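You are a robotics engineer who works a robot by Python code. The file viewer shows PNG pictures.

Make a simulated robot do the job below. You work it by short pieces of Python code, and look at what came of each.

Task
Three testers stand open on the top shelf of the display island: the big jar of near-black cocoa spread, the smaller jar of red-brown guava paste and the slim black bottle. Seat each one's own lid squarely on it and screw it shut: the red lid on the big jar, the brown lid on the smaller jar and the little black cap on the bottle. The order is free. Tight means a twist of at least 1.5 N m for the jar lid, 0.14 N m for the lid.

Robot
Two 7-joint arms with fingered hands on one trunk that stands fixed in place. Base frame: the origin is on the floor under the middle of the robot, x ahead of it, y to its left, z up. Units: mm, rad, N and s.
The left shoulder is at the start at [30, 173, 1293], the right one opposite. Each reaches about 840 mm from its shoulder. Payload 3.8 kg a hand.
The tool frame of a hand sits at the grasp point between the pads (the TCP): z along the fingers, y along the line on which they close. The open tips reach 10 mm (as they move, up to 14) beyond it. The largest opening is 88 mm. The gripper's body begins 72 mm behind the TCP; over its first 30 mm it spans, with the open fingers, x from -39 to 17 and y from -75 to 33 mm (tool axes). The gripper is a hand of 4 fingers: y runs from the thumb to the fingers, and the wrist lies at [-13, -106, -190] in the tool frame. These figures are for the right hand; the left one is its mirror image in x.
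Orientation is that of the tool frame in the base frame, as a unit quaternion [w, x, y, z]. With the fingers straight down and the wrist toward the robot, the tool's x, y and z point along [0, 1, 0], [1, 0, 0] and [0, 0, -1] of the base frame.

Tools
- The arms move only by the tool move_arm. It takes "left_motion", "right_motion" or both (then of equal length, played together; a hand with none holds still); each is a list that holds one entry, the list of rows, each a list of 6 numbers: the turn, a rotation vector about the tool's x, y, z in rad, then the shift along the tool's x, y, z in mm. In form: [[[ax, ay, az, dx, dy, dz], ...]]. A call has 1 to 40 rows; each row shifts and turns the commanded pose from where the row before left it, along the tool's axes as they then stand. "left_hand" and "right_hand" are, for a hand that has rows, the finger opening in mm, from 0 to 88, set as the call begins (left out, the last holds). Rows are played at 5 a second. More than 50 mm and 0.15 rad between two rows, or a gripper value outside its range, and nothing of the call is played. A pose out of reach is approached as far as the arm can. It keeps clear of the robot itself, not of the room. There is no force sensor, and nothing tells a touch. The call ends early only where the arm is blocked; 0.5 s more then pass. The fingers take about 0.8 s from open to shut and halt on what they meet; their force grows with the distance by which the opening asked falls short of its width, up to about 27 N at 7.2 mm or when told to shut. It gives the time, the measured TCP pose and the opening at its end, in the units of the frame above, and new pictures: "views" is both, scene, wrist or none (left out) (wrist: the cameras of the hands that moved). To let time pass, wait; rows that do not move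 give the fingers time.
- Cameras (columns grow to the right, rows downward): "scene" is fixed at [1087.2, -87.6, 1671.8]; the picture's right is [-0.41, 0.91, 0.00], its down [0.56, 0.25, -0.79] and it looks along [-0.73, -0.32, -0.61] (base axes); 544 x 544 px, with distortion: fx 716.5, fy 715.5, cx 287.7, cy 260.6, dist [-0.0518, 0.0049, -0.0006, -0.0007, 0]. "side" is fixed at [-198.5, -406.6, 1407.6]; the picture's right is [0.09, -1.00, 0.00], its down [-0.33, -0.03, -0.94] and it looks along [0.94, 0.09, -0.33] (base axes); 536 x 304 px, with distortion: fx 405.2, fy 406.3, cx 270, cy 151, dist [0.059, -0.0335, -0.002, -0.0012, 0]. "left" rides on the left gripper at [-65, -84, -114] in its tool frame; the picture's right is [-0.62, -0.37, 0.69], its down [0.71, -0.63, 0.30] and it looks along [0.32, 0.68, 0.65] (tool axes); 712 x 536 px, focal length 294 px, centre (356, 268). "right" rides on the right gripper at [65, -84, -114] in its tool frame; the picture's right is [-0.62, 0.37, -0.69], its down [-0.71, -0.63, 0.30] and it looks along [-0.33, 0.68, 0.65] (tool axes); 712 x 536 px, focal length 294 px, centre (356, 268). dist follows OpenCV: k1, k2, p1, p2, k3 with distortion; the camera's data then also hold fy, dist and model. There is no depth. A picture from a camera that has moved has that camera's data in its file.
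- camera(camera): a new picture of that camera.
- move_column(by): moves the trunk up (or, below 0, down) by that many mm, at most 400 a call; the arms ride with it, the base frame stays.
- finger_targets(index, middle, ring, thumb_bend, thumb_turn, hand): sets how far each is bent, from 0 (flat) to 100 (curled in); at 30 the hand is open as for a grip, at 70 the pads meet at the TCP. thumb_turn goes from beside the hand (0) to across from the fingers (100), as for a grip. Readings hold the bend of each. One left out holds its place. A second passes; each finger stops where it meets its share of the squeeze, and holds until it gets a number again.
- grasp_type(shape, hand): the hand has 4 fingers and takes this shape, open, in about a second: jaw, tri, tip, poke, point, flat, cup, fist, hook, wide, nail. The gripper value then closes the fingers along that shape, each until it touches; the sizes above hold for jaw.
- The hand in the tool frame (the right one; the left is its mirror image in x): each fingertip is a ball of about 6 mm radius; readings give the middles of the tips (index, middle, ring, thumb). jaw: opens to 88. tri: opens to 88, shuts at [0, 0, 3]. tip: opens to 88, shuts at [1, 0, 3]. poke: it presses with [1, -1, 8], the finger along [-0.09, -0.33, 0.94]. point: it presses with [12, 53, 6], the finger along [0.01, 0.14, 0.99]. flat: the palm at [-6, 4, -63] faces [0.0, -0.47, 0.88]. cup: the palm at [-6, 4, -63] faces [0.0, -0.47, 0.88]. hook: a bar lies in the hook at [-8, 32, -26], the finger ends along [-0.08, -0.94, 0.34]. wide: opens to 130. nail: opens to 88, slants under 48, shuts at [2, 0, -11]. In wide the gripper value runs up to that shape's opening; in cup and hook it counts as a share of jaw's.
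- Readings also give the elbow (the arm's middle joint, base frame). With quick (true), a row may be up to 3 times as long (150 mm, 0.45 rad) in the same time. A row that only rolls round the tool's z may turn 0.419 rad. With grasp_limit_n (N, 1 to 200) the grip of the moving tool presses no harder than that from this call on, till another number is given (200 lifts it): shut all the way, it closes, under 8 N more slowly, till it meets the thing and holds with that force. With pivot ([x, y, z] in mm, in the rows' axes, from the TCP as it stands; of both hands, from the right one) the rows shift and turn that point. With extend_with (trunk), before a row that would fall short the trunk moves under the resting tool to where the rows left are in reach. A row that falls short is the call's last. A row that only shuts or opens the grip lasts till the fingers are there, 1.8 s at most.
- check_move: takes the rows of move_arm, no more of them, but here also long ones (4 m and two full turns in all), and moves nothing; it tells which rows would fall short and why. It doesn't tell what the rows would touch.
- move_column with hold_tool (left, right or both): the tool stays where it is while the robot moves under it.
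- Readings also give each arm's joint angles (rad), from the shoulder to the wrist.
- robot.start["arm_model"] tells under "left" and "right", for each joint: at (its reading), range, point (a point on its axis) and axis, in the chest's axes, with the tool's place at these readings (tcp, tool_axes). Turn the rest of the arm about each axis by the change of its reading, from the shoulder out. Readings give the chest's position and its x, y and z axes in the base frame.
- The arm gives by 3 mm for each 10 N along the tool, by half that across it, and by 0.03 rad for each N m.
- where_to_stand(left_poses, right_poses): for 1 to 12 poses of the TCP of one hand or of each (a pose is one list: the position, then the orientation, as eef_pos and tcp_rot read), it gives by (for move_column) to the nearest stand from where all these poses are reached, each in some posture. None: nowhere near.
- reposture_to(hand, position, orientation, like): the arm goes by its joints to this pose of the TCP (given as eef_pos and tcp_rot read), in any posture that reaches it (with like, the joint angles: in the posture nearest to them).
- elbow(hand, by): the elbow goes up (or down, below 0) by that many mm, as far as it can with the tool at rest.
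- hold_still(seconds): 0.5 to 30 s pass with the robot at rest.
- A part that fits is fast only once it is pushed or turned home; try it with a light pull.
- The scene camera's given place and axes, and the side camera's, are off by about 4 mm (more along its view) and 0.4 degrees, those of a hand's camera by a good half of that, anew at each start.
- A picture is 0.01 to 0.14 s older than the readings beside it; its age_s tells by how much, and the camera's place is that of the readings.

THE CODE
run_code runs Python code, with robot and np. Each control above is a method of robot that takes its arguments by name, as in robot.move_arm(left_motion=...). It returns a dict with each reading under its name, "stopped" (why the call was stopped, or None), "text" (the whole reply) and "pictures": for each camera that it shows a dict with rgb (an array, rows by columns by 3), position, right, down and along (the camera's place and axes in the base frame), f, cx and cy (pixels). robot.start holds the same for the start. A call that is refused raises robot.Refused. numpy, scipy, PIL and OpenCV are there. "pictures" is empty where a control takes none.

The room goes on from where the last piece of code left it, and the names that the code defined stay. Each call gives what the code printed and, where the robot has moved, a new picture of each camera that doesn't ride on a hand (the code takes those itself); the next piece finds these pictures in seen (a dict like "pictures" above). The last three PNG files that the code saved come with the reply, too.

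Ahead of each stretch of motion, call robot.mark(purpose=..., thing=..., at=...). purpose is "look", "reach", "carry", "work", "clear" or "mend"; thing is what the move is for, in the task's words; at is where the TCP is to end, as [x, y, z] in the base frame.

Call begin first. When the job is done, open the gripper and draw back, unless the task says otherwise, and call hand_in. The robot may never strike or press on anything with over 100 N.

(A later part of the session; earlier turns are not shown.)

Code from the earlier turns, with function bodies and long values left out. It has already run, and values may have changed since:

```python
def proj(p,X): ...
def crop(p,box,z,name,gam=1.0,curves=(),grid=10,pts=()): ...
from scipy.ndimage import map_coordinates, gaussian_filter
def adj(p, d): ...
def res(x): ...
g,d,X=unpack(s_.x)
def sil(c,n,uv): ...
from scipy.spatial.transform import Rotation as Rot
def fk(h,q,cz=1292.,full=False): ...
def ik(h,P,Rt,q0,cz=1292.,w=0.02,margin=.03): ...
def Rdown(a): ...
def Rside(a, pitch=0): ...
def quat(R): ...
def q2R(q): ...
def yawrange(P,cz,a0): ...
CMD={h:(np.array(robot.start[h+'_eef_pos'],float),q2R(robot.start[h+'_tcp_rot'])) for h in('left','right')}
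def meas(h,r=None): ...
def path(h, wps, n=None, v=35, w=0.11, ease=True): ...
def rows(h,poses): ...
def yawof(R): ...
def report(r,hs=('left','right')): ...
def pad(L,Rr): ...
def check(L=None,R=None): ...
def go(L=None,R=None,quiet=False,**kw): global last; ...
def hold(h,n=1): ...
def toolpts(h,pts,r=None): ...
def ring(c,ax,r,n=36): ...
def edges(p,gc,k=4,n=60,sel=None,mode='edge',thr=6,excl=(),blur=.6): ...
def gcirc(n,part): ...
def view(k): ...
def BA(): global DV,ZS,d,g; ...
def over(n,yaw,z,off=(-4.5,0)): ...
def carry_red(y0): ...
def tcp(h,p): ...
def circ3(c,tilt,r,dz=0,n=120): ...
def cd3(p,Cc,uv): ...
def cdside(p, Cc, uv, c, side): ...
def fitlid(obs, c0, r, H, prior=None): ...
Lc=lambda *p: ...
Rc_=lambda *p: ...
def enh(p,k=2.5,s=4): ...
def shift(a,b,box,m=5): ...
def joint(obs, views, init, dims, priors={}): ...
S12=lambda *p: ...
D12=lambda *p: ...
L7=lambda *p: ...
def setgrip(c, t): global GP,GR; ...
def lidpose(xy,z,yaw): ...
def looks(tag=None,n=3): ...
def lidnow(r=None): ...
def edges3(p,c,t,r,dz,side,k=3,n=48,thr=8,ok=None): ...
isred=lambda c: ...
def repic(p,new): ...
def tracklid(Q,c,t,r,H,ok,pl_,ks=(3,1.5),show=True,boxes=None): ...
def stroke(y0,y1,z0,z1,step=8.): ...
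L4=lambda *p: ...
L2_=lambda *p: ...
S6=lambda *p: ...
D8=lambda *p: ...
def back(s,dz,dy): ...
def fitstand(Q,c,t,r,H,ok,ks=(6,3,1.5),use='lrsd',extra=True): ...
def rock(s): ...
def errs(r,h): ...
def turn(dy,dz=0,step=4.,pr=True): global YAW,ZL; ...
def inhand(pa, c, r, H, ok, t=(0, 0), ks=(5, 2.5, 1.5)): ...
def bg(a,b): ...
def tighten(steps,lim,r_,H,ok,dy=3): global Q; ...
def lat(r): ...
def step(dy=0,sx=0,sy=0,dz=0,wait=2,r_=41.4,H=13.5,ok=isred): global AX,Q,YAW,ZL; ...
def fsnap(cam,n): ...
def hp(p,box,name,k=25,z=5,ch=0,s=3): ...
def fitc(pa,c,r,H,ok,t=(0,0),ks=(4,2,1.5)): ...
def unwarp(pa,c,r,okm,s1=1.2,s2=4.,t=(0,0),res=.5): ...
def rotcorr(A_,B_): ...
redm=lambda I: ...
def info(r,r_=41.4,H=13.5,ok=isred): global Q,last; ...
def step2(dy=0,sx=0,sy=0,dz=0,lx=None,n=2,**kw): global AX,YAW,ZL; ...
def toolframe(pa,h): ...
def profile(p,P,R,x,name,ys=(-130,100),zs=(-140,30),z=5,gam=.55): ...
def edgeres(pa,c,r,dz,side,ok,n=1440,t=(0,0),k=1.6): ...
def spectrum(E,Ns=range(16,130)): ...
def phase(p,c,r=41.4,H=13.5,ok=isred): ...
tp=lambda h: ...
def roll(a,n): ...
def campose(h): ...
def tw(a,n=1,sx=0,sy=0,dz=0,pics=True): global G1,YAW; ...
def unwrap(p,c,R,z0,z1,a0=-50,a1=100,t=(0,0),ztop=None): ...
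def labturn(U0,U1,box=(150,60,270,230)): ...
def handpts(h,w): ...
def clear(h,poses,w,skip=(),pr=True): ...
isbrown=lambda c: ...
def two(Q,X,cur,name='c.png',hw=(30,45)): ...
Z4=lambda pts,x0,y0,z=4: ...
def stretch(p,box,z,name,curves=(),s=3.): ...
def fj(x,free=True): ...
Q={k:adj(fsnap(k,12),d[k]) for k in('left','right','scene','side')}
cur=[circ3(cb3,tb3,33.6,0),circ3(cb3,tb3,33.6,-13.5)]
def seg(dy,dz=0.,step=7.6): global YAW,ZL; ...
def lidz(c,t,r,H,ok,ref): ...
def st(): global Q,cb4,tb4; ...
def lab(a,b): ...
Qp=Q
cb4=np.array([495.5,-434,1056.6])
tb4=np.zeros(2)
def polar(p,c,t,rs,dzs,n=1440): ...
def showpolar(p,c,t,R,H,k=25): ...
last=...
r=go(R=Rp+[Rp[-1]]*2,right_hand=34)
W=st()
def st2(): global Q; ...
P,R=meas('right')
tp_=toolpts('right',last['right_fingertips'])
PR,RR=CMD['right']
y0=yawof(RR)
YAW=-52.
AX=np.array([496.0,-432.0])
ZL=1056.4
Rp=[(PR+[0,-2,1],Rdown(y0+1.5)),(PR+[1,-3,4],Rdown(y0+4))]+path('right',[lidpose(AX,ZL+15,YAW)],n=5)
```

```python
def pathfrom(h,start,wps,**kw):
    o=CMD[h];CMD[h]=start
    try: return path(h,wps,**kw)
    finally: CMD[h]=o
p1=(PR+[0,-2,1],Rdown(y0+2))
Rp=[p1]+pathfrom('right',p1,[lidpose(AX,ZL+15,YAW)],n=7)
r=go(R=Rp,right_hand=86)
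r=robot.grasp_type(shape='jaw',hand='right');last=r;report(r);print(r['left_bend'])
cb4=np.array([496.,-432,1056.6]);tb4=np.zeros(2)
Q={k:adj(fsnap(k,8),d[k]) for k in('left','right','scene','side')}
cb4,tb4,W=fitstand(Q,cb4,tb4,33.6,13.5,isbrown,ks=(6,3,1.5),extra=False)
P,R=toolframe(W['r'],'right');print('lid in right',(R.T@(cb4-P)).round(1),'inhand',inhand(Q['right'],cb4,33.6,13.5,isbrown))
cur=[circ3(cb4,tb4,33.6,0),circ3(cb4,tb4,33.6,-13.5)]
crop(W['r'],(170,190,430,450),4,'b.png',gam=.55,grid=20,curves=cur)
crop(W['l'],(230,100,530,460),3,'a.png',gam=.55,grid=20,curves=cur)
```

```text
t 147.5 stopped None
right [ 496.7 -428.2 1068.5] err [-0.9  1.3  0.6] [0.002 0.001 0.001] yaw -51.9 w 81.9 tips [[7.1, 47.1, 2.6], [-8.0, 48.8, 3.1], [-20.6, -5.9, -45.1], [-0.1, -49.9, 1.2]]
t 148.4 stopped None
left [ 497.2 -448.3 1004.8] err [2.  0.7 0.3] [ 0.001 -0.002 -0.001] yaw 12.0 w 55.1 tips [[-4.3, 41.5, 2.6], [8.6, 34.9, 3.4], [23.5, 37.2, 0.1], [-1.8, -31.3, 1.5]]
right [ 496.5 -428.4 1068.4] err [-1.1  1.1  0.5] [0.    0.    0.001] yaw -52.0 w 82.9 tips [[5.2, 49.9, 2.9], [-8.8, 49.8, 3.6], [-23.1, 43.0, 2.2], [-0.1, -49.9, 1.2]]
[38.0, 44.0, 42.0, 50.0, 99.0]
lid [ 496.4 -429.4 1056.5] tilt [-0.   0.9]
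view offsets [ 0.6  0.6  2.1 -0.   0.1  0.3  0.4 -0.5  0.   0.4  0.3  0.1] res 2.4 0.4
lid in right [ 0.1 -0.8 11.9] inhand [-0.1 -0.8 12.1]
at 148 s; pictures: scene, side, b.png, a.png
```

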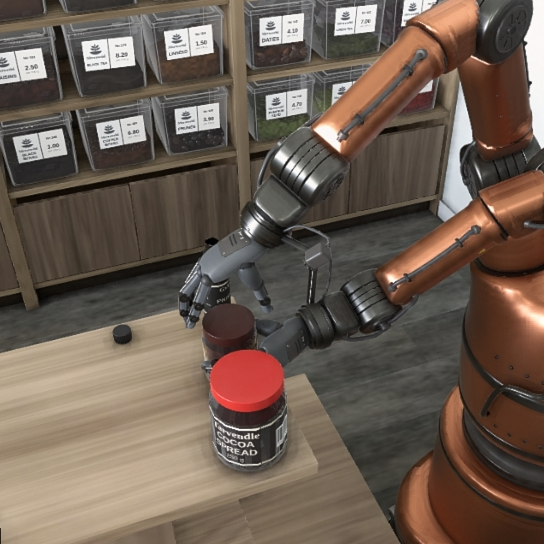

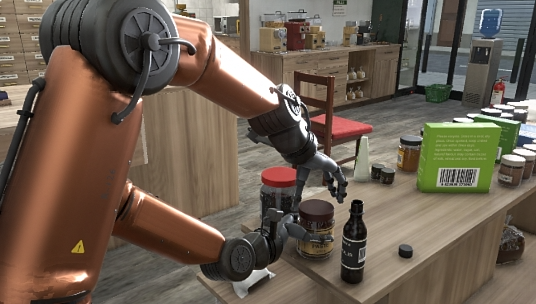

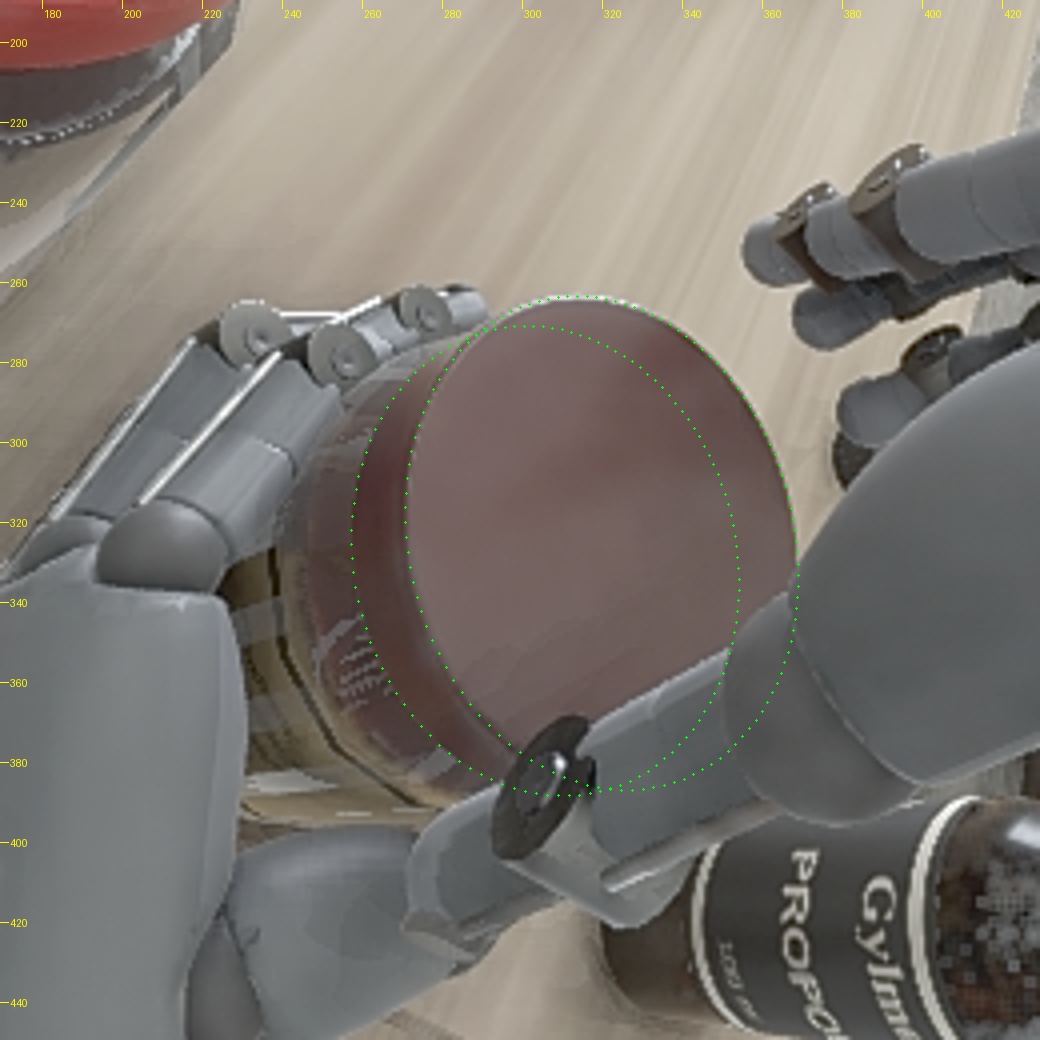

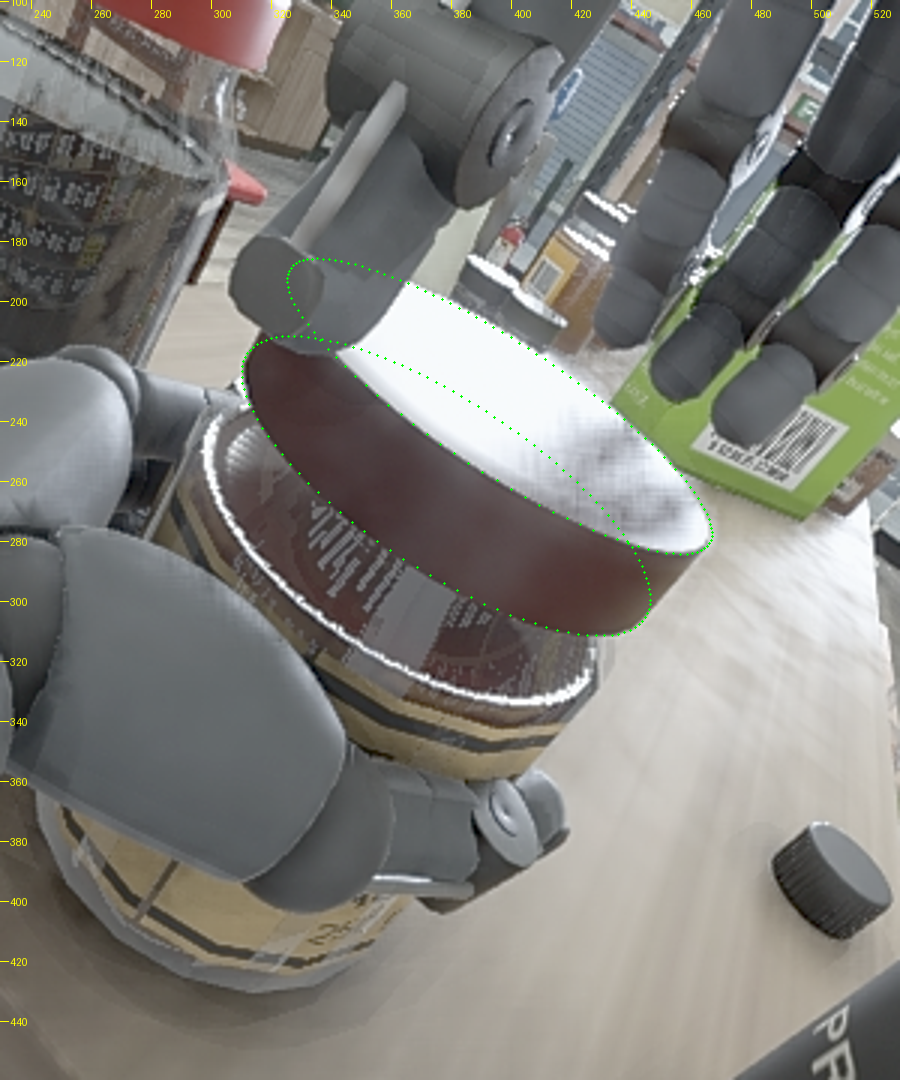

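```python
FB0={k:adj(fsnap(k,48),d[k]) for k in('right','left')};CB0=cb4.copy();POSE0=CMD['right']
PR,RR=CMD['right'];Pn=(PR+RR@np.array([2.9,-1.5,15.4]),RR)
robot.mark(purpose='reach',thing='brown lid',at=[float(x) for x in Pn[0]])
r=go(R=path('right',[Pn],n=2),right_hand=80,quiet=True)
r=go(R=hold('right',8),right_hand=50);print(r['right_bend'],campose('right'));report(r,['left'])
Q={k:adj(fsnap(k,8),d[k]) for k in('left','right','scene','side')};Qp=Q
print(inhand(Q['right'],cb4,33.6,13.5,isbrown))
crop(Q['right'],(170,190,430,450),4,'b.png',gam=.55,grid=20)
```

```text
t 151.6 stopped None
right [ 497.5 -426.7 1053.8] err [-1.5 -0.2  1.3] [0.    0.    0.001] yaw -52.0 w 64.9 tips [[6.1, 37.2, 3.1], [-9.5, 38.0, 3.7], [-23.3, 33.1, 0.7], [1.7, -36.0, 3.5]]
[42.0, 41.0, 45.0, 43.0, 99.0] (array([-1.3, -0.6,  2.1]), array([-0.002,  0.001,  0.001]))
t 151.6 stopped None
left [ 497.2 -447.9 1004.7] err [2.  1.1 0.2] [-0.003 -0.001  0.002] yaw 12.1 w 55.5 tips [[-5.1, 41.9, 3.6], [8.6, 34.9, 3.4], [23.5, 37.2, 0.1], [-0.3, -30.3, 2.1]]
[-2.4 -1.  -2.6]
at 152 s; pictures: scene, side, b.png
```

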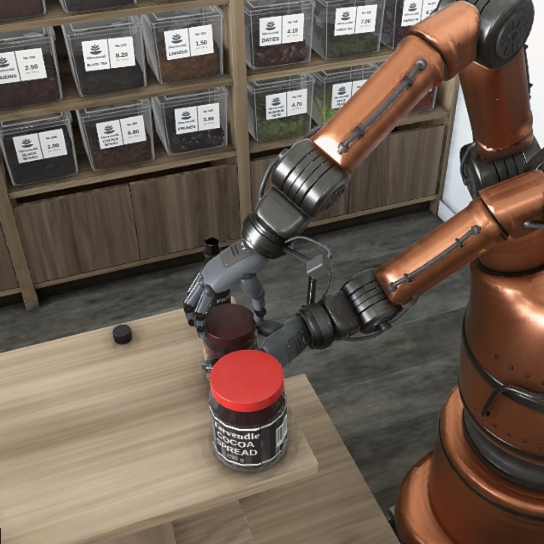

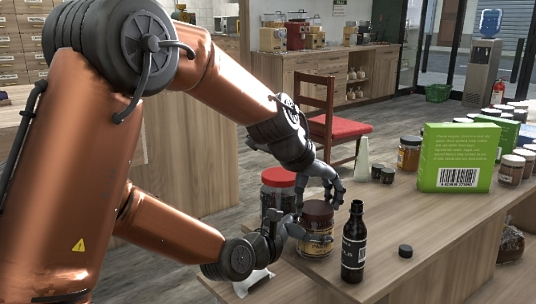

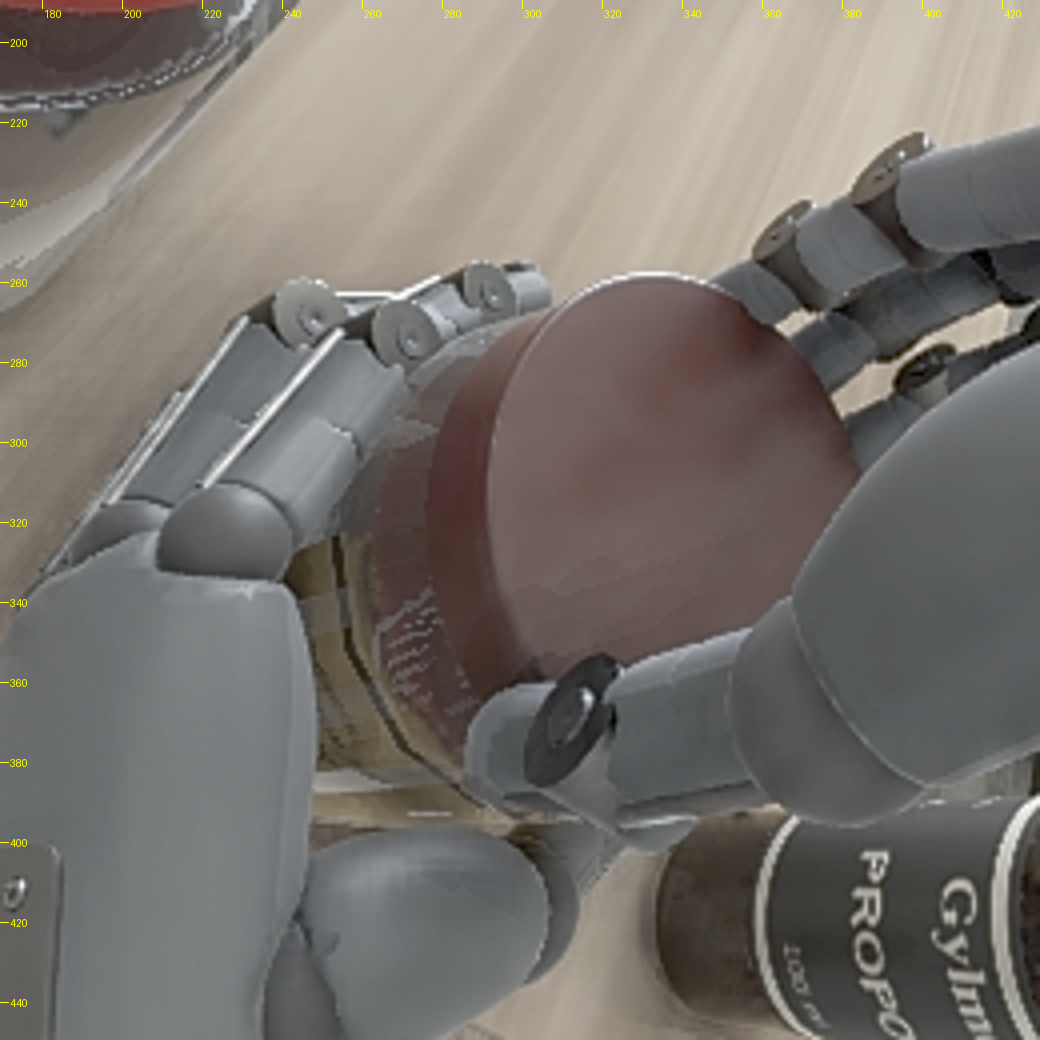

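```python
def st2():
    global Q,IH
    Q={k:adj(fsnap(k,8),d[k]) for k in('left','right','scene','side')}
    P,R=meas('right');best=None
    for x0 in(-8,-3,2,7):
        c0=P+R@np.array([x0,0,-3.]);ih=inhand(Q['right'],c0,33.6,13.5,isbrown,ks=(3,2,1.5))
        e=abs(ih[0]-x0)+abs(ih[1])+abs(ih[2]+3)
        c1_=P+R@ih;n=sum(len(edges3(Q['right'],c1_,(0,0),33.6,dz,sd,2.5,ok=isbrown)) for dz,sd in((0,'far'),(0,'near'),(-13.5,'near')))
        if best is None or n-e*.5>best[0]:best=(n-e*.5,ih)
    IH=best[1];print('inhand',IH,lab(Qp,Q),last['left_bend'])
robot.mark(purpose='work',thing='brown lid',at=[float(x) for x in CMD['right'][0]])
r=go(R=hold('right',5)+roll(.34,2),right_hand=38);YAW-=np.degrees(.34)
print(r['right_bend'],'left',[x.round(3) for x in errs(last,'left')],r['left_fingertips'],campose('right'),campose('left'))
st2()
```

```text
t 153.5 stopped None
right [ 500.2 -425.5 1054.2] err [1.2 1.  1.7] [-0.001 -0.004  0.026] yaw -70.0 w 65.0 tips [[7.6, 35.4, 4.0], [-6.8, 39.9, 3.7], [-23.1, 37.5, -0.6], [-10.4, -35.5, 2.6]]
[43.0, 39.0, 42.0, 43.0, 100.0] left [array([0.333, 0.686, 1.531]), array([-0.004, -0.002, -0.016])] [[-5.7, 41.3, 2.6], [9.5, 33.7, 2.9], [22.8, 36.5, 1.8], [1.1, -31.9, 1.7]] (array([1.5, 1. , 1.9]), array([-0.004, -0.003,  0.025])) (array([0.7, 2.1, 1.4]), array([-0.003, -0.003, -0.016]))
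inhand [-8.1  2.7 -0.5] ((array([-0.875,  3.125]), 0.95), (array([-2.875,  0.   ]), 0.91)) [39.0, 44.0, 42.0, 50.0, 100.0]
at 154 s; pictures: scene, side
```

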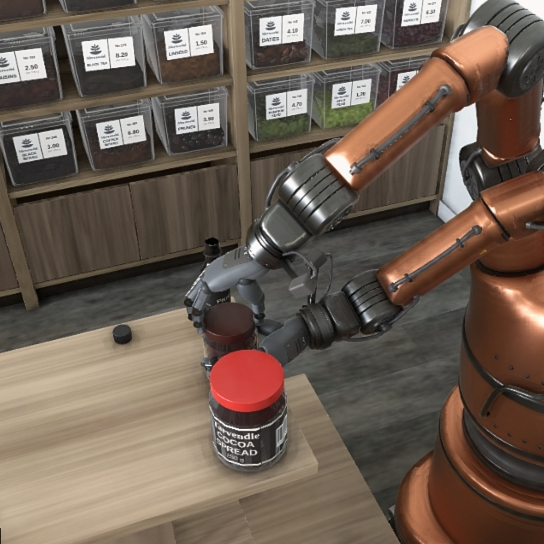

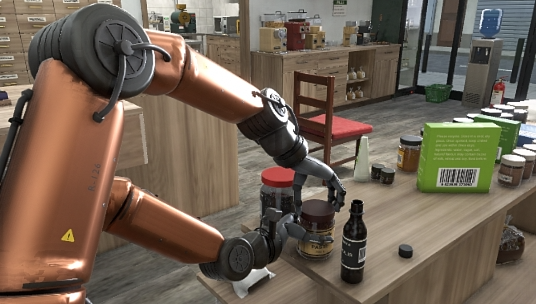

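```python
tw(.11,1,sx=-1.5,pics=False);st2()
```

```text
t 154.2 stopped None
right [ 503.3 -425.6 1055.6] err [5.8 1.4 3.1] [-0.003 -0.006  0.029] yaw -76.1 w 45.0 tips [[4.8, 32.6, 4.0], [-8.1, 38.5, 2.6], [-24.1, 37.3, -0.2], [14.5, -23.9, 2.3]]
[46.0, 41.0, 42.0, 57.0, 91.0] left [array([-0.367, -0.414,  3.431]), array([-0.   , -0.012, -0.022])] [[-6.3, 37.3, 3.5], [9.5, 33.7, 2.9], [22.8, 36.5, 1.8], [2.3, -31.9, 2.1]]
cam (array([4.5, 1. , 3.1]), array([-0.007, -0.004,  0.029])) (array([-1.4,  3.3,  2.4]), array([-0.002, -0.009, -0.019]))
inhand [-7.6  0.1 -0.9] ((array([-3.25,  7.25]), 0.89), (array([-2.625,  0.875]), 0.92)) [41.0, 44.0, 42.0, 49.0, 100.0]
at 154 s; pictures: scene, side
```

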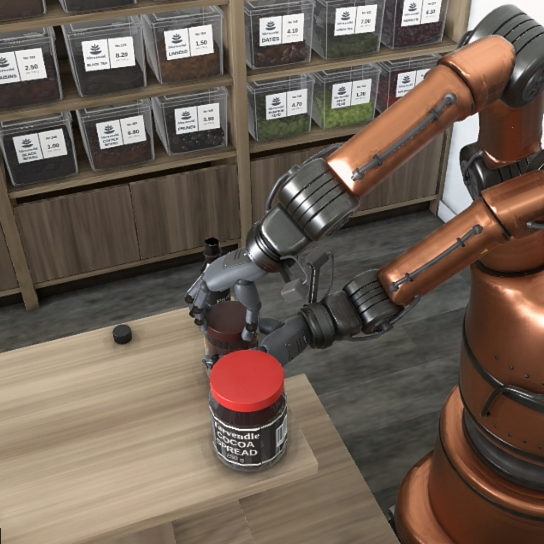

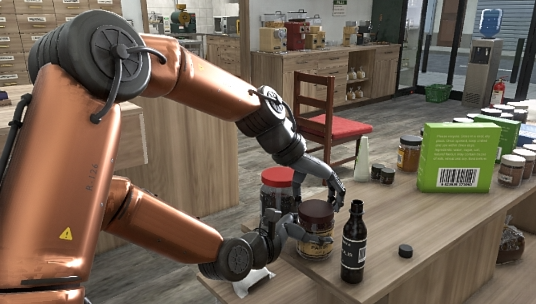

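```python
PR,RR=CMD['right'];y0=yawof(RR)
p1=(PR+RR@np.array([3.,0,-1]),Rdown(y0+2))
P0_,R0_=POSE0;Pn=(P0_+R0_@np.array([.6,-1.3,15.4]),R0_)
Rp=[p1,p1]+pathfrom('right',p1,[Pn],n=5);YAW=-52.
robot.mark(purpose='mend',thing='brown lid',at=[float(x) for x in Rp[-1][0]])
r=go(R=Rp,right_hand=82);report(r,['left']);print(r['left_bend'])
FB1={k:adj(fsnap(k,48),d[k]) for k in('right','left')}
st2();print(lab(FB0,FB1))
crop(Q['left'],(230,100,530,460),3,'a.png',gam=.55,grid=20)
crop(Q['right'],(170,190,430,450),4,'b.png',gam=.55,grid=20)
```

```text
t 156.1 stopped None
right [ 496.7 -427.8 1054. ] err [-0.6  0.3  1.5] [-0.002  0.006  0.003] yaw -51.8 w 80.4 tips [[4.2, 47.5, 3.4], [-9.0, 46.6, 3.4], [-22.5, 47.1, -0.9], [0.8, -48.3, 2.1]]
t 156.1 stopped None
left [ 496.2 -447.1 1006.1] err [1.  1.9 1.6] [-0.004 -0.002  0.001] yaw 12.0 w 53.9 tips [[-3.8, 40.5, 2.4], [10.2, 32.9, 2.7], [24.0, 35.7, 0.4], [-2.3, -30.6, 1.7]]
[39.0, 44.0, 44.0, 50.0, 98.0]
inhand [-1.4  0.6 -2.7] ((array([ 3.   , -2.375]), 0.94), (array([1.125, 1.5  ]), 0.91)) [39.0, 44.0, 44.0, 50.0, 98.0]
((array([ 2.125, -1.125]), 0.97), (array([0.5, 1.5]), 0.93))
at 156 s; pictures: scene, side, a.png, b.png
```

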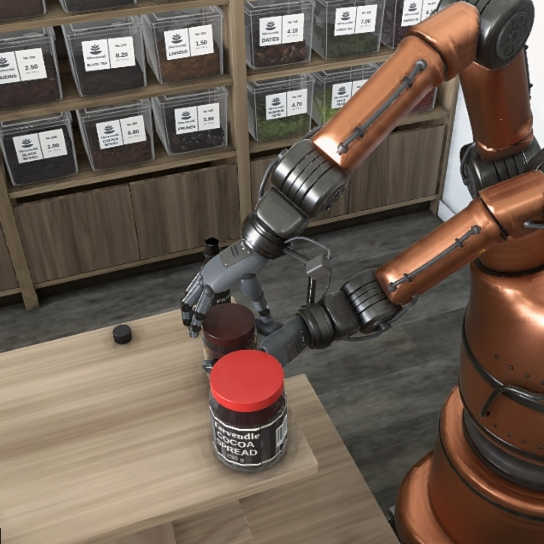

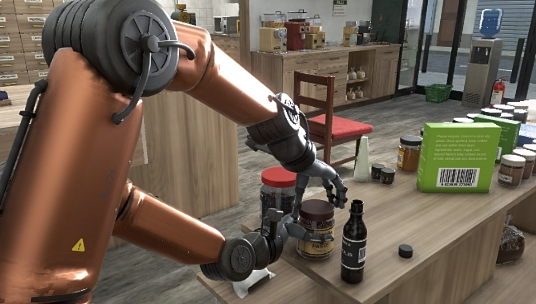

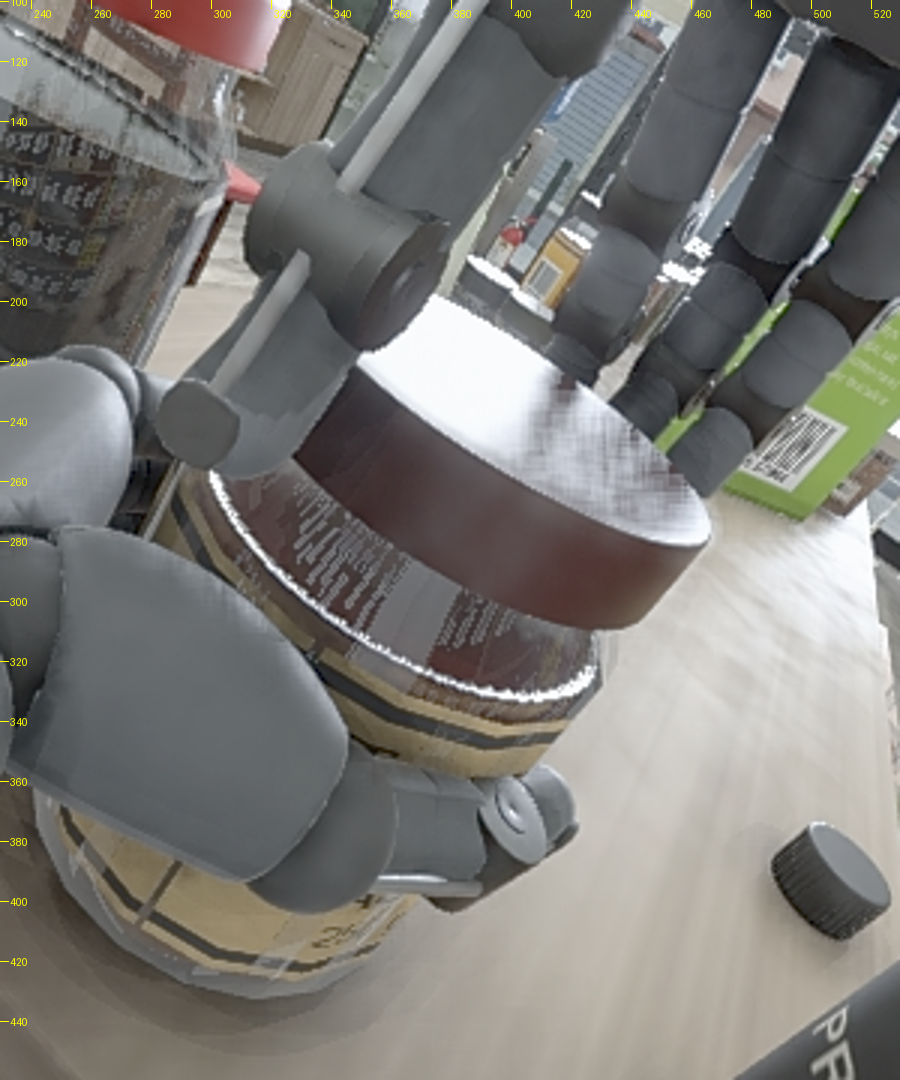

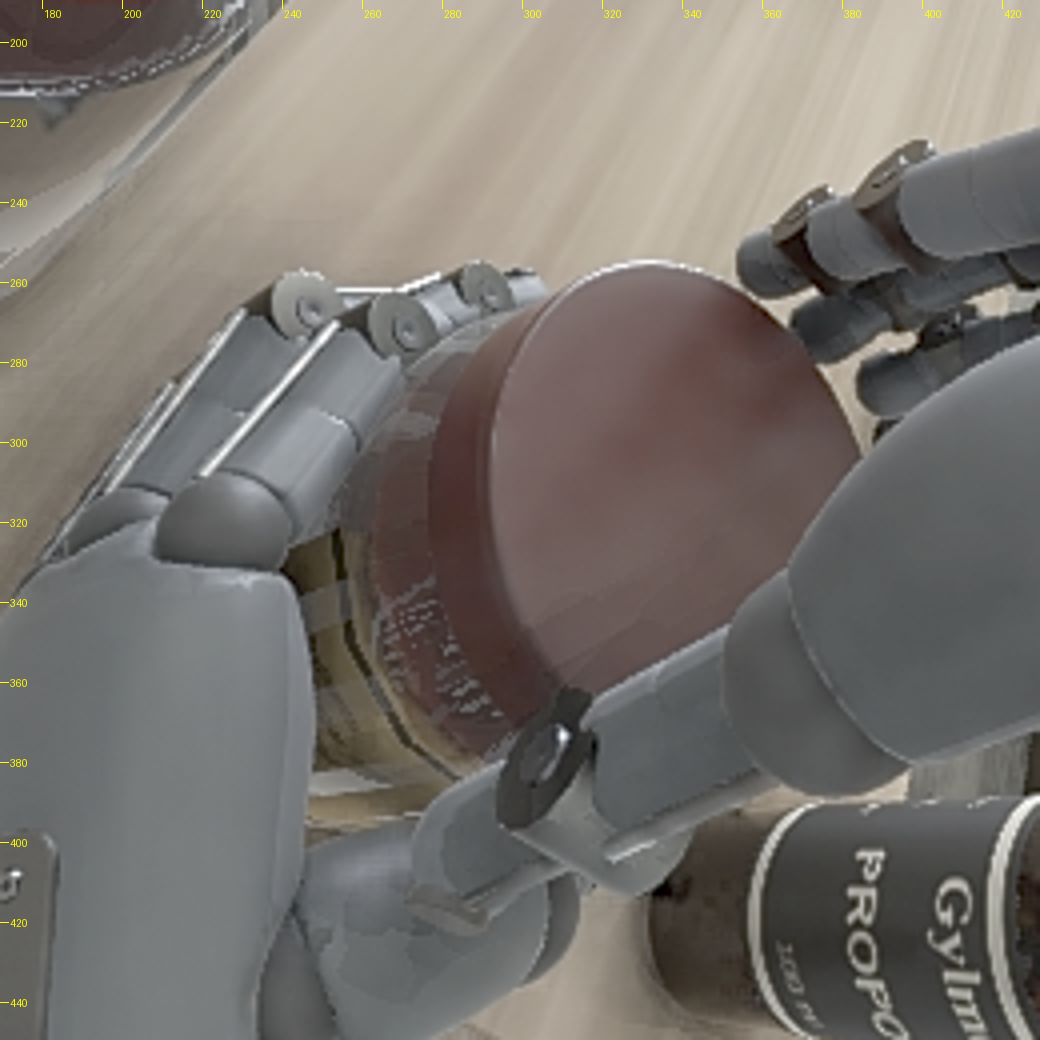

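```python
PR,RR=CMD['right'];Pn=(PR+RR@np.array([-1.2,0,.5]),RR)
robot.mark(purpose='work',thing='brown lid',at=[float(x) for x in Pn[0]])
r=go(R=[Pn]*9,right_hand=44);print(r['right_bend'])
Qp=Q;st2();Qp=Q
```

```text
t 158.1 stopped None
right [ 496.1 -427.4 1052.4] err [-0.2  1.4  0.4] [0.001 0.004 0.001] yaw -51.9 w 62.6 tips [[4.7, 36.5, 2.9], [-8.9, 38.5, 3.2], [-24.1, 31.9, 0.0], [1.2, -35.9, 3.3]]
[42.0, 41.0, 46.0, 44.0, 99.0]
inhand [-1.3 -1.  -3.6] ((array([-2.75 ,  3.375]), 0.93), (array([-2.625, -0.625]), 0.93)) [38.0, 44.0, 43.0, 50.0, 99.0]
at 158 s; pictures: scene, side
```

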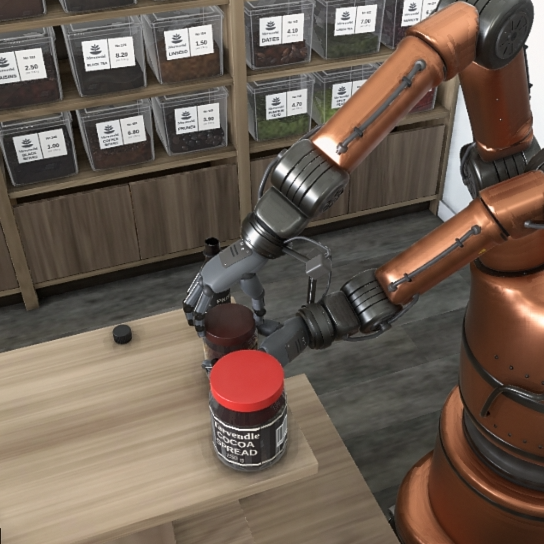

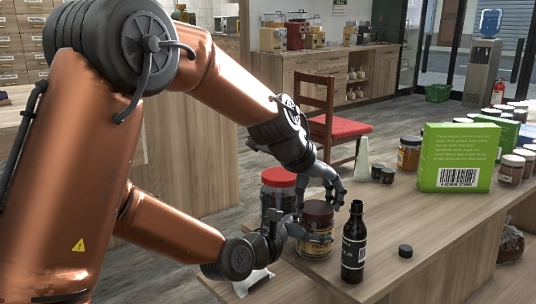

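```python
tw(.44,3,sx=-5,pics=False);st2()
```

```text
t 159.2 stopped None
right [ 496.1 -429.  1053.8] err [3.7 2.9 1.8] [-0.005 -0.007  0.037] yaw -75.1 w 62.8 tips [[9.1, 34.8, 3.8], [-6.2, 39.4, 3.8], [-22.1, 35.8, -0.6], [-10.6, -34.4, 1.7]]
[43.0, 40.0, 43.0, 44.0, 100.0] left [array([-1.767, -2.014,  2.831]), array([ 0.   , -0.009, -0.03 ])] [[-5.8, 39.6, 3.6], [8.8, 34.2, 3.2], [22.8, 36.2, 0.1], [1.8, -31.3, 1.1]]
cam (array([4.3, 1. , 1.8]), array([-0.006, -0.004,  0.035])) (array([-0.9, -1. ,  2. ]), array([-0.001, -0.007, -0.029]))
inhand [-7.6  1.5 -1.4] ((array([-2.625,  4.875]), 0.91), (array([-3.25 , -0.625]), 0.78)) [39.0, 45.0, 43.0, 50.0, 100.0]
at 159 s; pictures: scene, side
```

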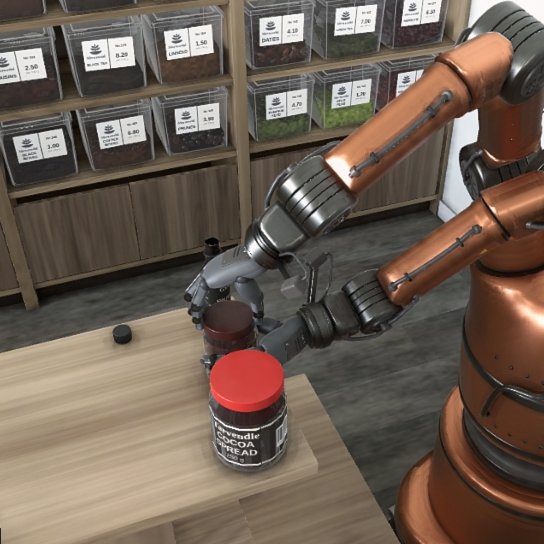

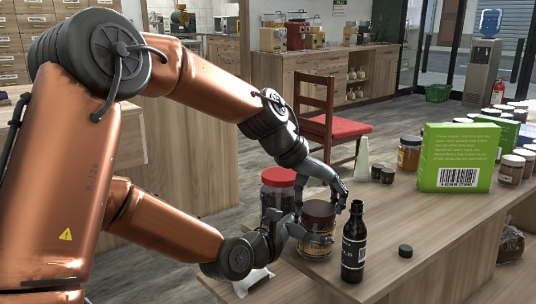

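```python
def hs(s=.5):
    global last
    r=robot.hold_still(seconds=s);last=r
    (a,b),(a2,b2)=errs(r,'right'),errs(r,'left')
    print(r['time'],'R',a.round(1),b.round(3),'L',a2.round(1),b2.round(3),r['right_bend'],r['right_fingertips'])
    return r
hs();st2()
```

```text
159.7 R [2.5 2.5 2.1] [-0.002 -0.002  0.042] L [-1.8 -1.7  2.6] [ 0.    -0.01  -0.036] [43.0, 40.0, 44.0, 45.0, 100.0] [[9.1, 34.8, 3.8], [-8.7, 38.7, 2.8], [-22.1, 35.4, 0.4], [-3.0, -36.8, 2.9]]
inhand [-6.8  3.3  0.4] ((array([-2.375,  4.625]), 0.9), (array([-2.75 , -0.375]), 0.8)) [40.0, 45.0, 43.0, 50.0, 100.0]
at 160 s; pictures: scene, side
```

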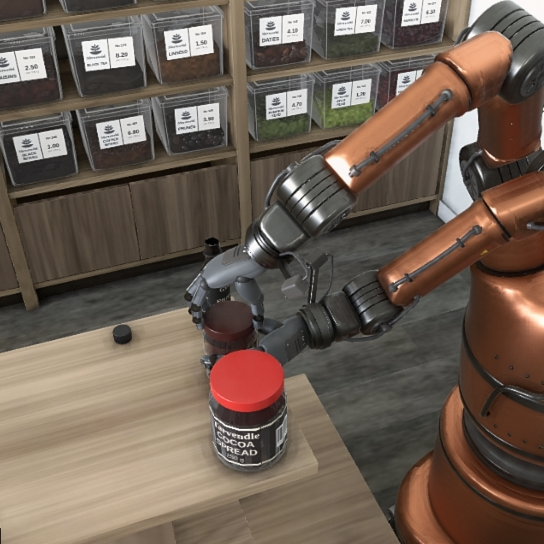

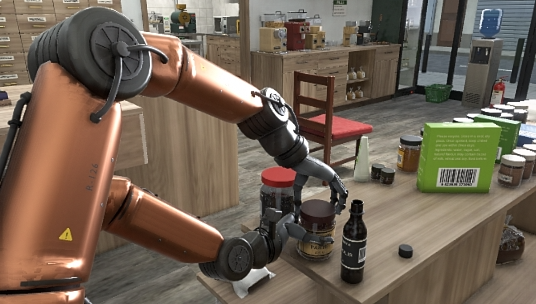

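```python
tw(.06,1,sx=-3,pics=False);st2()
```

```text
t 160.3 stopped None
right [ 496.8 -428.4 1057.7] err [7.3 4.2 5.7] [ 0.003 -0.01   0.029] yaw -79.0 w 48.2 tips [[7.1, 30.7, 3.6], [-9.5, 37.6, 3.7], [-24.3, 35.6, 0.8], [12.9, -26.6, 3.3]]
[46.0, 41.0, 43.0, 55.0, 93.0] left [array([-4.867,  0.986,  3.931]), array([-0.001, -0.018, -0.015])] [[-6.6, 37.6, 3.9], [8.8, 34.2, 3.2], [22.8, 36.2, 0.1], [4.0, -33.0, 1.4]]
cam (array([7.6, 3.4, 4.8]), array([-0.   , -0.01 ,  0.026])) (array([-2.9, -0.1,  3.7]), array([-0.002, -0.017, -0.015]))
inhand [-9.7 -1.8 -2.7] ((array([-4.75 , 10.875]), 0.88), (array([-4.  ,  0.75]), 0.82)) [42.0, 45.0, 43.0, 49.0, 100.0]
at 160 s; pictures: scene, side
```

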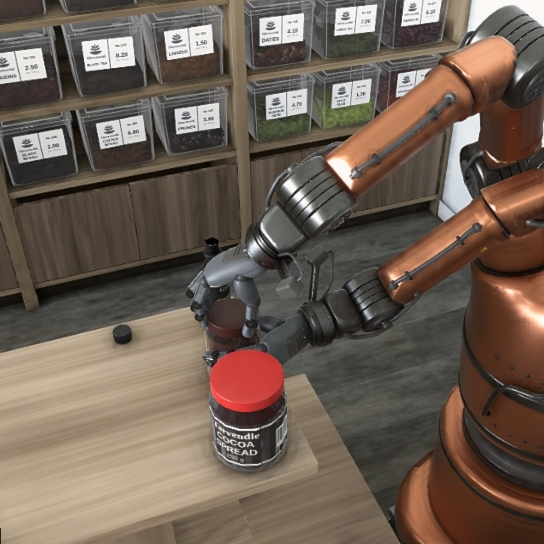

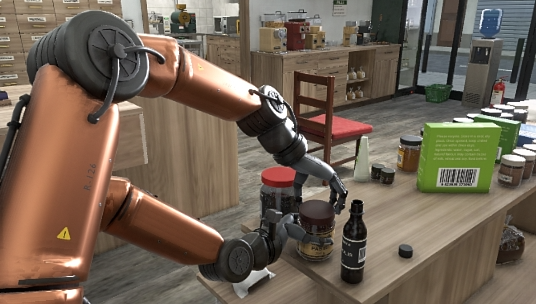

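```python
PR,RR=CMD['right'];y0=yawof(RR)
p1=(PR+RR@np.array([6.,0,0]),Rdown(y0+2))
P0_,R0_=POSE0;Pn=(P0_+R0_@np.array([-1.2,-1.3,15.8]),R0_)
Rp=[p1,p1]+pathfrom('right',p1,[Pn],n=5);YAW=-52.
robot.mark(purpose='mend',thing='brown lid',at=[float(x) for x in Rp[-1][0]])
r=go(R=Rp,right_hand=82);report(r,['left']);print(r['left_bend'])
FB2={k:adj(fsnap(k,48),d[k]) for k in('right','left')}
st2();print(lab(FB0,FB2))
def edgeres2(pa,c,r,dz,side,n=1440,k=1.6,t=(0,0)):
    a=pa['f32'];im=gaussian_filter(a.mean(2),.5)
    C=circ3(c,t,r,dz,n);uv=proj(pa,C);uv2=proj(pa,circ3(c,t,r+1,dz,n))
    tt=np.roll(uv,-1,0)-np.roll(uv,1,0);nr=np.c_[tt[:,1],-tt[:,0]];nr/=np.linalg.norm(nr,axis=1)[:,None]
    gain=((uv2-uv)*nr).sum(1);nr*=np.sign(gain)[:,None];gain=abs(gain)
    nn=C-C.mean(0);f=(nn*(pa['position']-C)).sum(1)/np.linalg.norm(nn,axis=1)/np.linalg.norm(pa['position']-C,axis=1)
    s=np.arange(-3,3.01,.1);q=uv[:,None]+s[None,:,None]*nr[:,None]
    ch=map_coordinates(im,[q[...,1],q[...,0]],order=3)
    hi=ch[:,:8].mean(1);lo=ch[:,-8:].mean(1);pos=((ch-lo[:,None])/(hi-lo+1e-6)[:,None]).mean(1)*6-3
    good=(abs(hi-lo)>40)&(abs(pos)<k)&((f>.05) if side=='near' else (f<-.05))
    return np.arange(n)*360/n,pos,good,gain
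for nm,F in(('0',FB0),('1',FB1),('2',FB2)):
    c2=fitc(F['right'],CB0,33.6,13.5,isbrown);E=[edgeres2(F['right'],c2,33.6,0,'far')];S=spectrum(E);top=sorted(S,key=lambda n:-abs(S[n]))[:4]
    print(nm,c2.round(1),[(n,round(abs(S[n]),3)) for n in top],round(abs(S[48]),3),round(-np.degrees(np.angle(S[48]))/48,2),E[0][2].sum())
```

```text
t 162.2 stopped None
right [ 496.6 -426.8 1053.1] err [0.8 2.4 1. ] [ 0.002  0.007 -0.001] yaw -52.1 w 83.8 tips [[4.8, 46.8, 3.1], [-9.4, 46.7, 3.1], [-24.3, 47.7, 1.7], [-0.7, -47.7, 2.1]]
t 162.2 stopped None
left [ 496.6 -447.4 1006.8] err [1.4 1.6 2.3] [-0.003  0.004  0.001] yaw 12.1 w 55.0 tips [[-5.5, 39.2, 3.9], [8.8, 34.2, 3.2], [23.5, 34.5, 0.0], [-0.1, -32.9, 2.2]]
[39.0, 45.0, 44.0, 50.0, 100.0]
inhand [-2.3 -0.3 -2.7] ((array([0.375, 3.125]), 0.97), (array([-0.25,  1.75]), 0.96)) [39.0, 45.0, 44.0, 50.0, 100.0]
((array([-0.125,  5.25 ]), 0.93), (array([-2.  ,  2.75]), 0.94))
0 [ 495.6 -429.  1055.5] [(59, np.float64(0.036)), (74, np.float64(0.035)), (43, np.float64(0.034)), (44, np.float64(0.034))] 0.017 1.82 452
1 [ 496.6 -429.9 1054.8] [(22, np.float64(0.134)), (43, np.float64(0.133)), (42, np.float64(0.128)), (16, np.float64(0.126))] 0.065 -2.92 186
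2 [ 492.5 -428.4 1057.3] [(53, np.float64(0.082)), (49, np.float64(0.081)), (17, np.float64(0.074)), (42, np.float64(0.072))] 0.01 -0.82 272
at 162 s; pictures: scene, side
```

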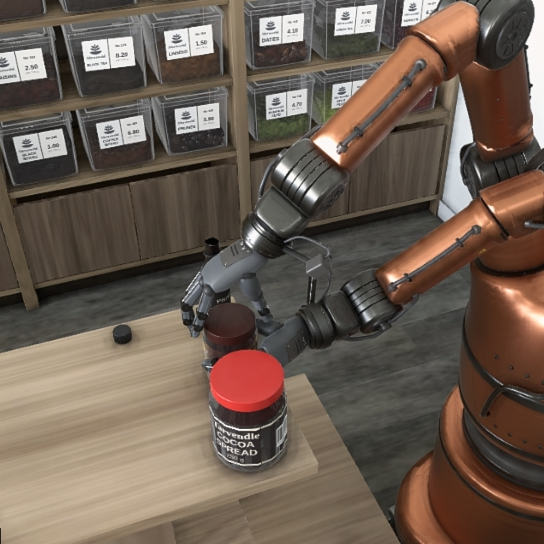

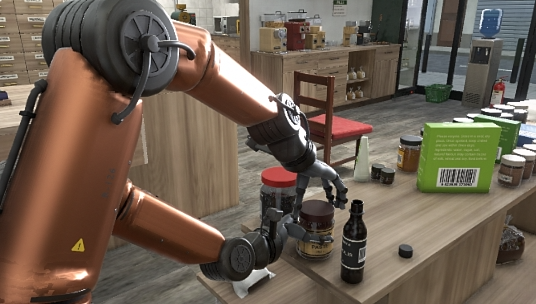

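```python
PR,RR=CMD['right'];Pn=(PR+RR@np.array([-2.2,0,.3]),RR)
robot.mark(purpose='work',thing='brown lid',at=[float(x) for x in Pn[0]])
r=go(R=[Pn]*9,right_hand=44);print(r['right_bend']);report(r,['left'])
st2();Qp=Q
P,R=meas('right');cb4,tb4,W=fitstand(Q,P+R@IH,np.zeros(2),33.6,13.5,isbrown,ks=(6,3,1.5),extra=False)
P,R=toolframe(W['r'],'right');print('lid in right',(R.T@(cb4-P)).round(1))
```

```text
t 164.1 stopped None
right [ 493.7 -428.6 1052.3] err [-0.4  2.   0.5] [ 0.002  0.005 -0.001] yaw -52.1 w 67.9 tips [[5.4, 37.7, 3.6], [-8.9, 36.9, 3.2], [-22.8, 31.5, 0.6], [1.3, -35.6, 3.5]]
[42.0, 41.0, 47.0, 37.0, 99.0]
t 164.1 stopped None
left [ 497.6 -447.2 1007.3] err [2.4 1.8 2.8] [-0.003  0.002  0.003] yaw 12.2 w 54.9 tips [[-5.5, 39.2, 3.9], [8.8, 34.2, 3.2], [23.9, 37.0, 0.3], [2.0, -33.3, 0.7]]
inhand [-0.1 -2.7 -6.5] ((array([-1.375,  5.25 ]), 0.95), (array([-1.25,  1.75]), 0.94)) [40.0, 45.0, 43.0, 50.0, 100.0]
lid [ 492.9 -429.8 1056.9] tilt [-0.2 -1.3]
view offsets [ 0.8  1.5  2.  -0.1  0.2  0.3  1.2 -0.5 -1.   0.2  0.4  0.1] res 2.0 0.46
lid in right [-0.7  0.  -3.1]
at 164 s; pictures: scene, side
```

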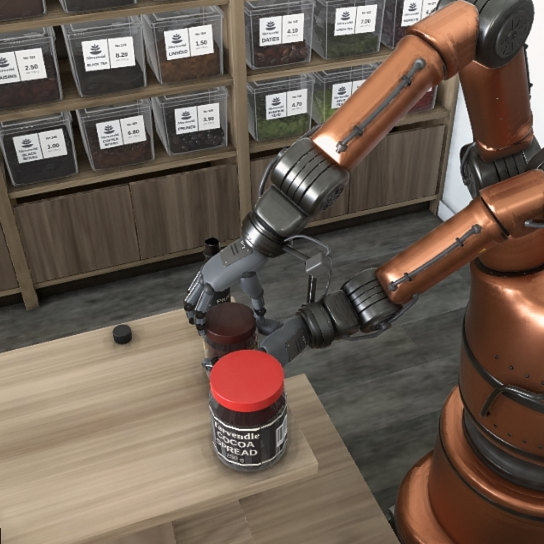

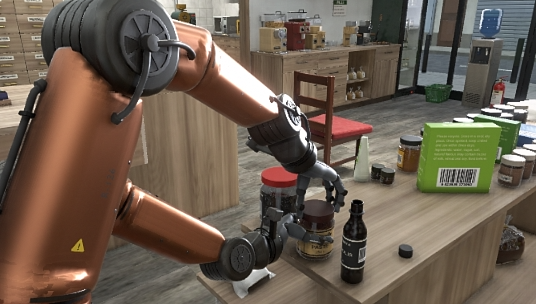

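```python
P,R=CMD['right'];Rp=[]
for a,s in((.148,2.3),(.296,4.8),(.444,7.5),(.485,8.8)):
    Ri=R@Rot.from_rotvec([0,0,a]).as_matrix();Rm=R@Rot.from_rotvec([0,0,.3]).as_matrix()
    Rp.append((P+Rm@np.array([-s,0,0]),Ri))
r=go(R=Rp);YAW-=np.degrees(.485)
print(r['right_bend'],'left',[x.round(3) for x in errs(last,'left')],r['left_fingertips'],campose('right'),campose('left'))
st2()
```

```text
t 165.4 stopped None
right [ 491.  -431.7 1054.4] err [5.1 2.  2.6] [-0.007 -0.013  0.048] yaw -77.0 w 67.3 tips [[9.7, 34.8, 3.7], [-6.0, 38.8, 3.7], [-23.0, 34.7, -0.2], [-6.6, -36.6, 3.1]]
[43.0, 40.0, 44.0, 37.0, 100.0] left [array([-3.067, -2.014,  4.631]), array([ 0.001, -0.009, -0.033])] [[-7.8, 38.9, 4.1], [8.3, 32.7, 3.9], [21.9, 36.5, 0.0], [4.8, -33.7, 0.5]] (array([3.8, 2.4, 2. ]), array([-0.008, -0.008,  0.047])) (array([-3. , -0.7,  3.9]), array([-0.001, -0.007, -0.032]))
inhand [-4.7 -1.9 -8. ] ((array([-5.25,  6.5 ]), 0.85), (array([-3.75, -3.  ]), 0.72)) [40.0, 45.0, 42.0, 50.0, 100.0]
at 165 s; pictures: scene, side
```

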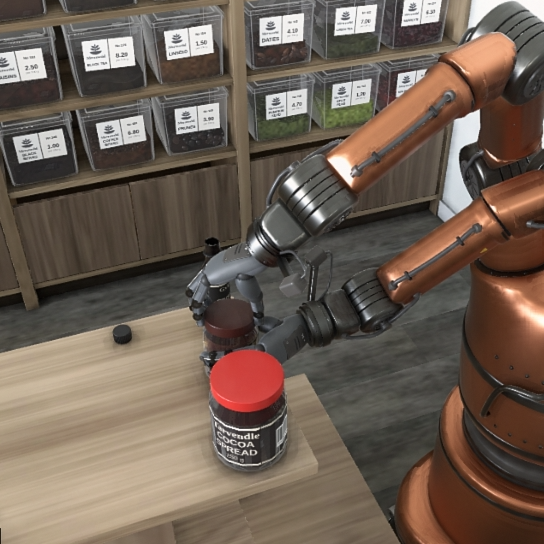

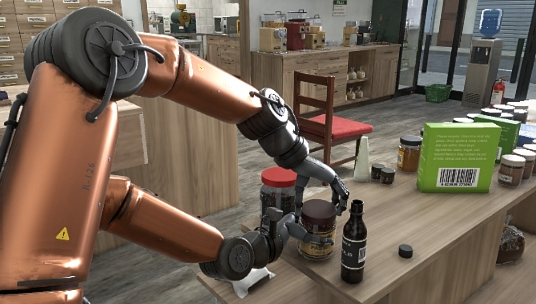

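```python
hs();st2()
```

```text
165.9 R [5.3 2.2 2.6] [-0.005 -0.009  0.054] L [-3.6 -1.1  3.5] [ 0.003 -0.012 -0.041] [43.0, 40.0, 44.0, 37.0, 100.0] [[9.1, 34.8, 4.1], [-8.5, 39.4, 2.7], [-23.8, 34.1, 0.1], [-2.0, -35.8, 2.8]]
inhand [-4.5  1.9 -2.6] ((array([-0.25,  5.25]), 0.85), (array([-2.25, -2.75]), 0.74)) [39.0, 45.0, 42.0, 50.0, 100.0]
at 166 s; pictures: scene, side
```

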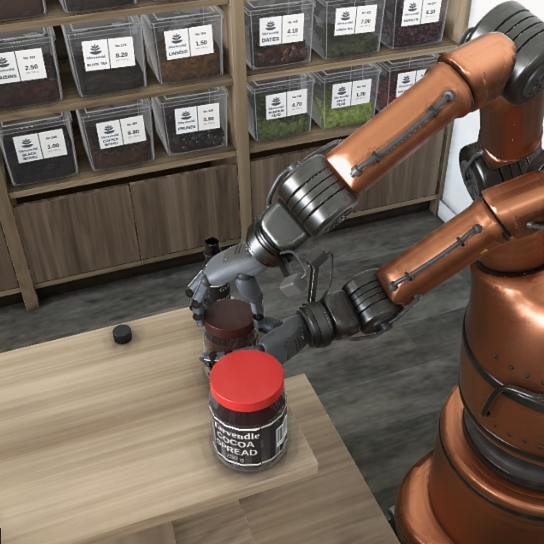

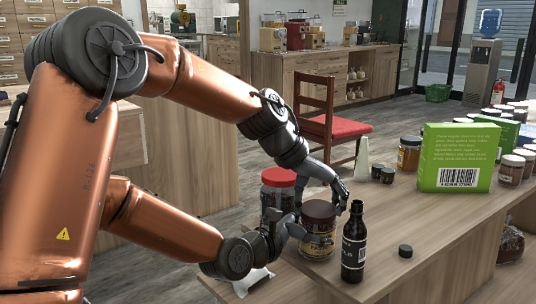

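```python
PR,RR=CMD['right'];y0=yawof(RR)
p1=(PR+RR@np.array([6.,0,0])+[0,0,1],Rdown(y0+2.5));p2=(PR+RR@np.array([9.,0,0])+[0,0,4],Rdown(y0+4))
Rp=[p1,p2,(p2[0]+[2,-2,14],Rdown(y0+9)),(p2[0]+[8,-8,34],Rdown(y0+16))]
robot.mark(purpose='clear',thing='brown lid',at=[float(x) for x in Rp[-1][0]])
r=go(R=Rp,right_hand=86);report(r,['left'])
Q={k:adj(fsnap(k,8),d[k]) for k in('left','right','scene','side')}
cb4,tb4,W=fitstand(Q,np.array([492.5,-430,1056.8]),np.array([0,-.025]),33.6,13.5,isbrown,ks=(8,4,2,1.5),extra=False)
cur=[circ3(cb4,tb4,33.6,0),circ3(cb4,tb4,33.6,-13.5)]
crop(W['r'],(150,190,430,470),4,'b.png',gam=.55,grid=20,curves=cur)
crop(W['l'],(230,100,530,460),3,'a.png',gam=.55,grid=20,curves=cur)
```

```text
t 167.2 stopped None
right [ 502.  -439.1 1090.3] err [-0.7  1.   0.5] [ 0.002 -0.001  0.   ] yaw -63.8 w 84.5 tips [[5.1, 48.8, 1.4], [-9.1, 48.8, 2.8], [-23.0, 50.2, 0.3], [0.3, -48.8, 1.4]]
t 167.2 stopped None
left [ 496.4 -447.9 1005.7] err [1.2 1.1 1.2] [-0.002 -0.002  0.003] yaw 12.2 w 55.6 tips [[-4.5, 40.4, 4.1], [9.8, 34.1, 3.0], [24.6, 36.0, -0.9], [-1.1, -32.2, 1.6]]
lid [ 495.1 -429.8 1056.3] tilt [0.1 0.3]
view offsets [ 1.2  1.   1.5 -0.1  0.2  0.2  0.6 -0.7  0.4  0.3  0.4 -0. ] res 1.8 0.38
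at 167 s; pictures: scene, side, b.png, a.png
```

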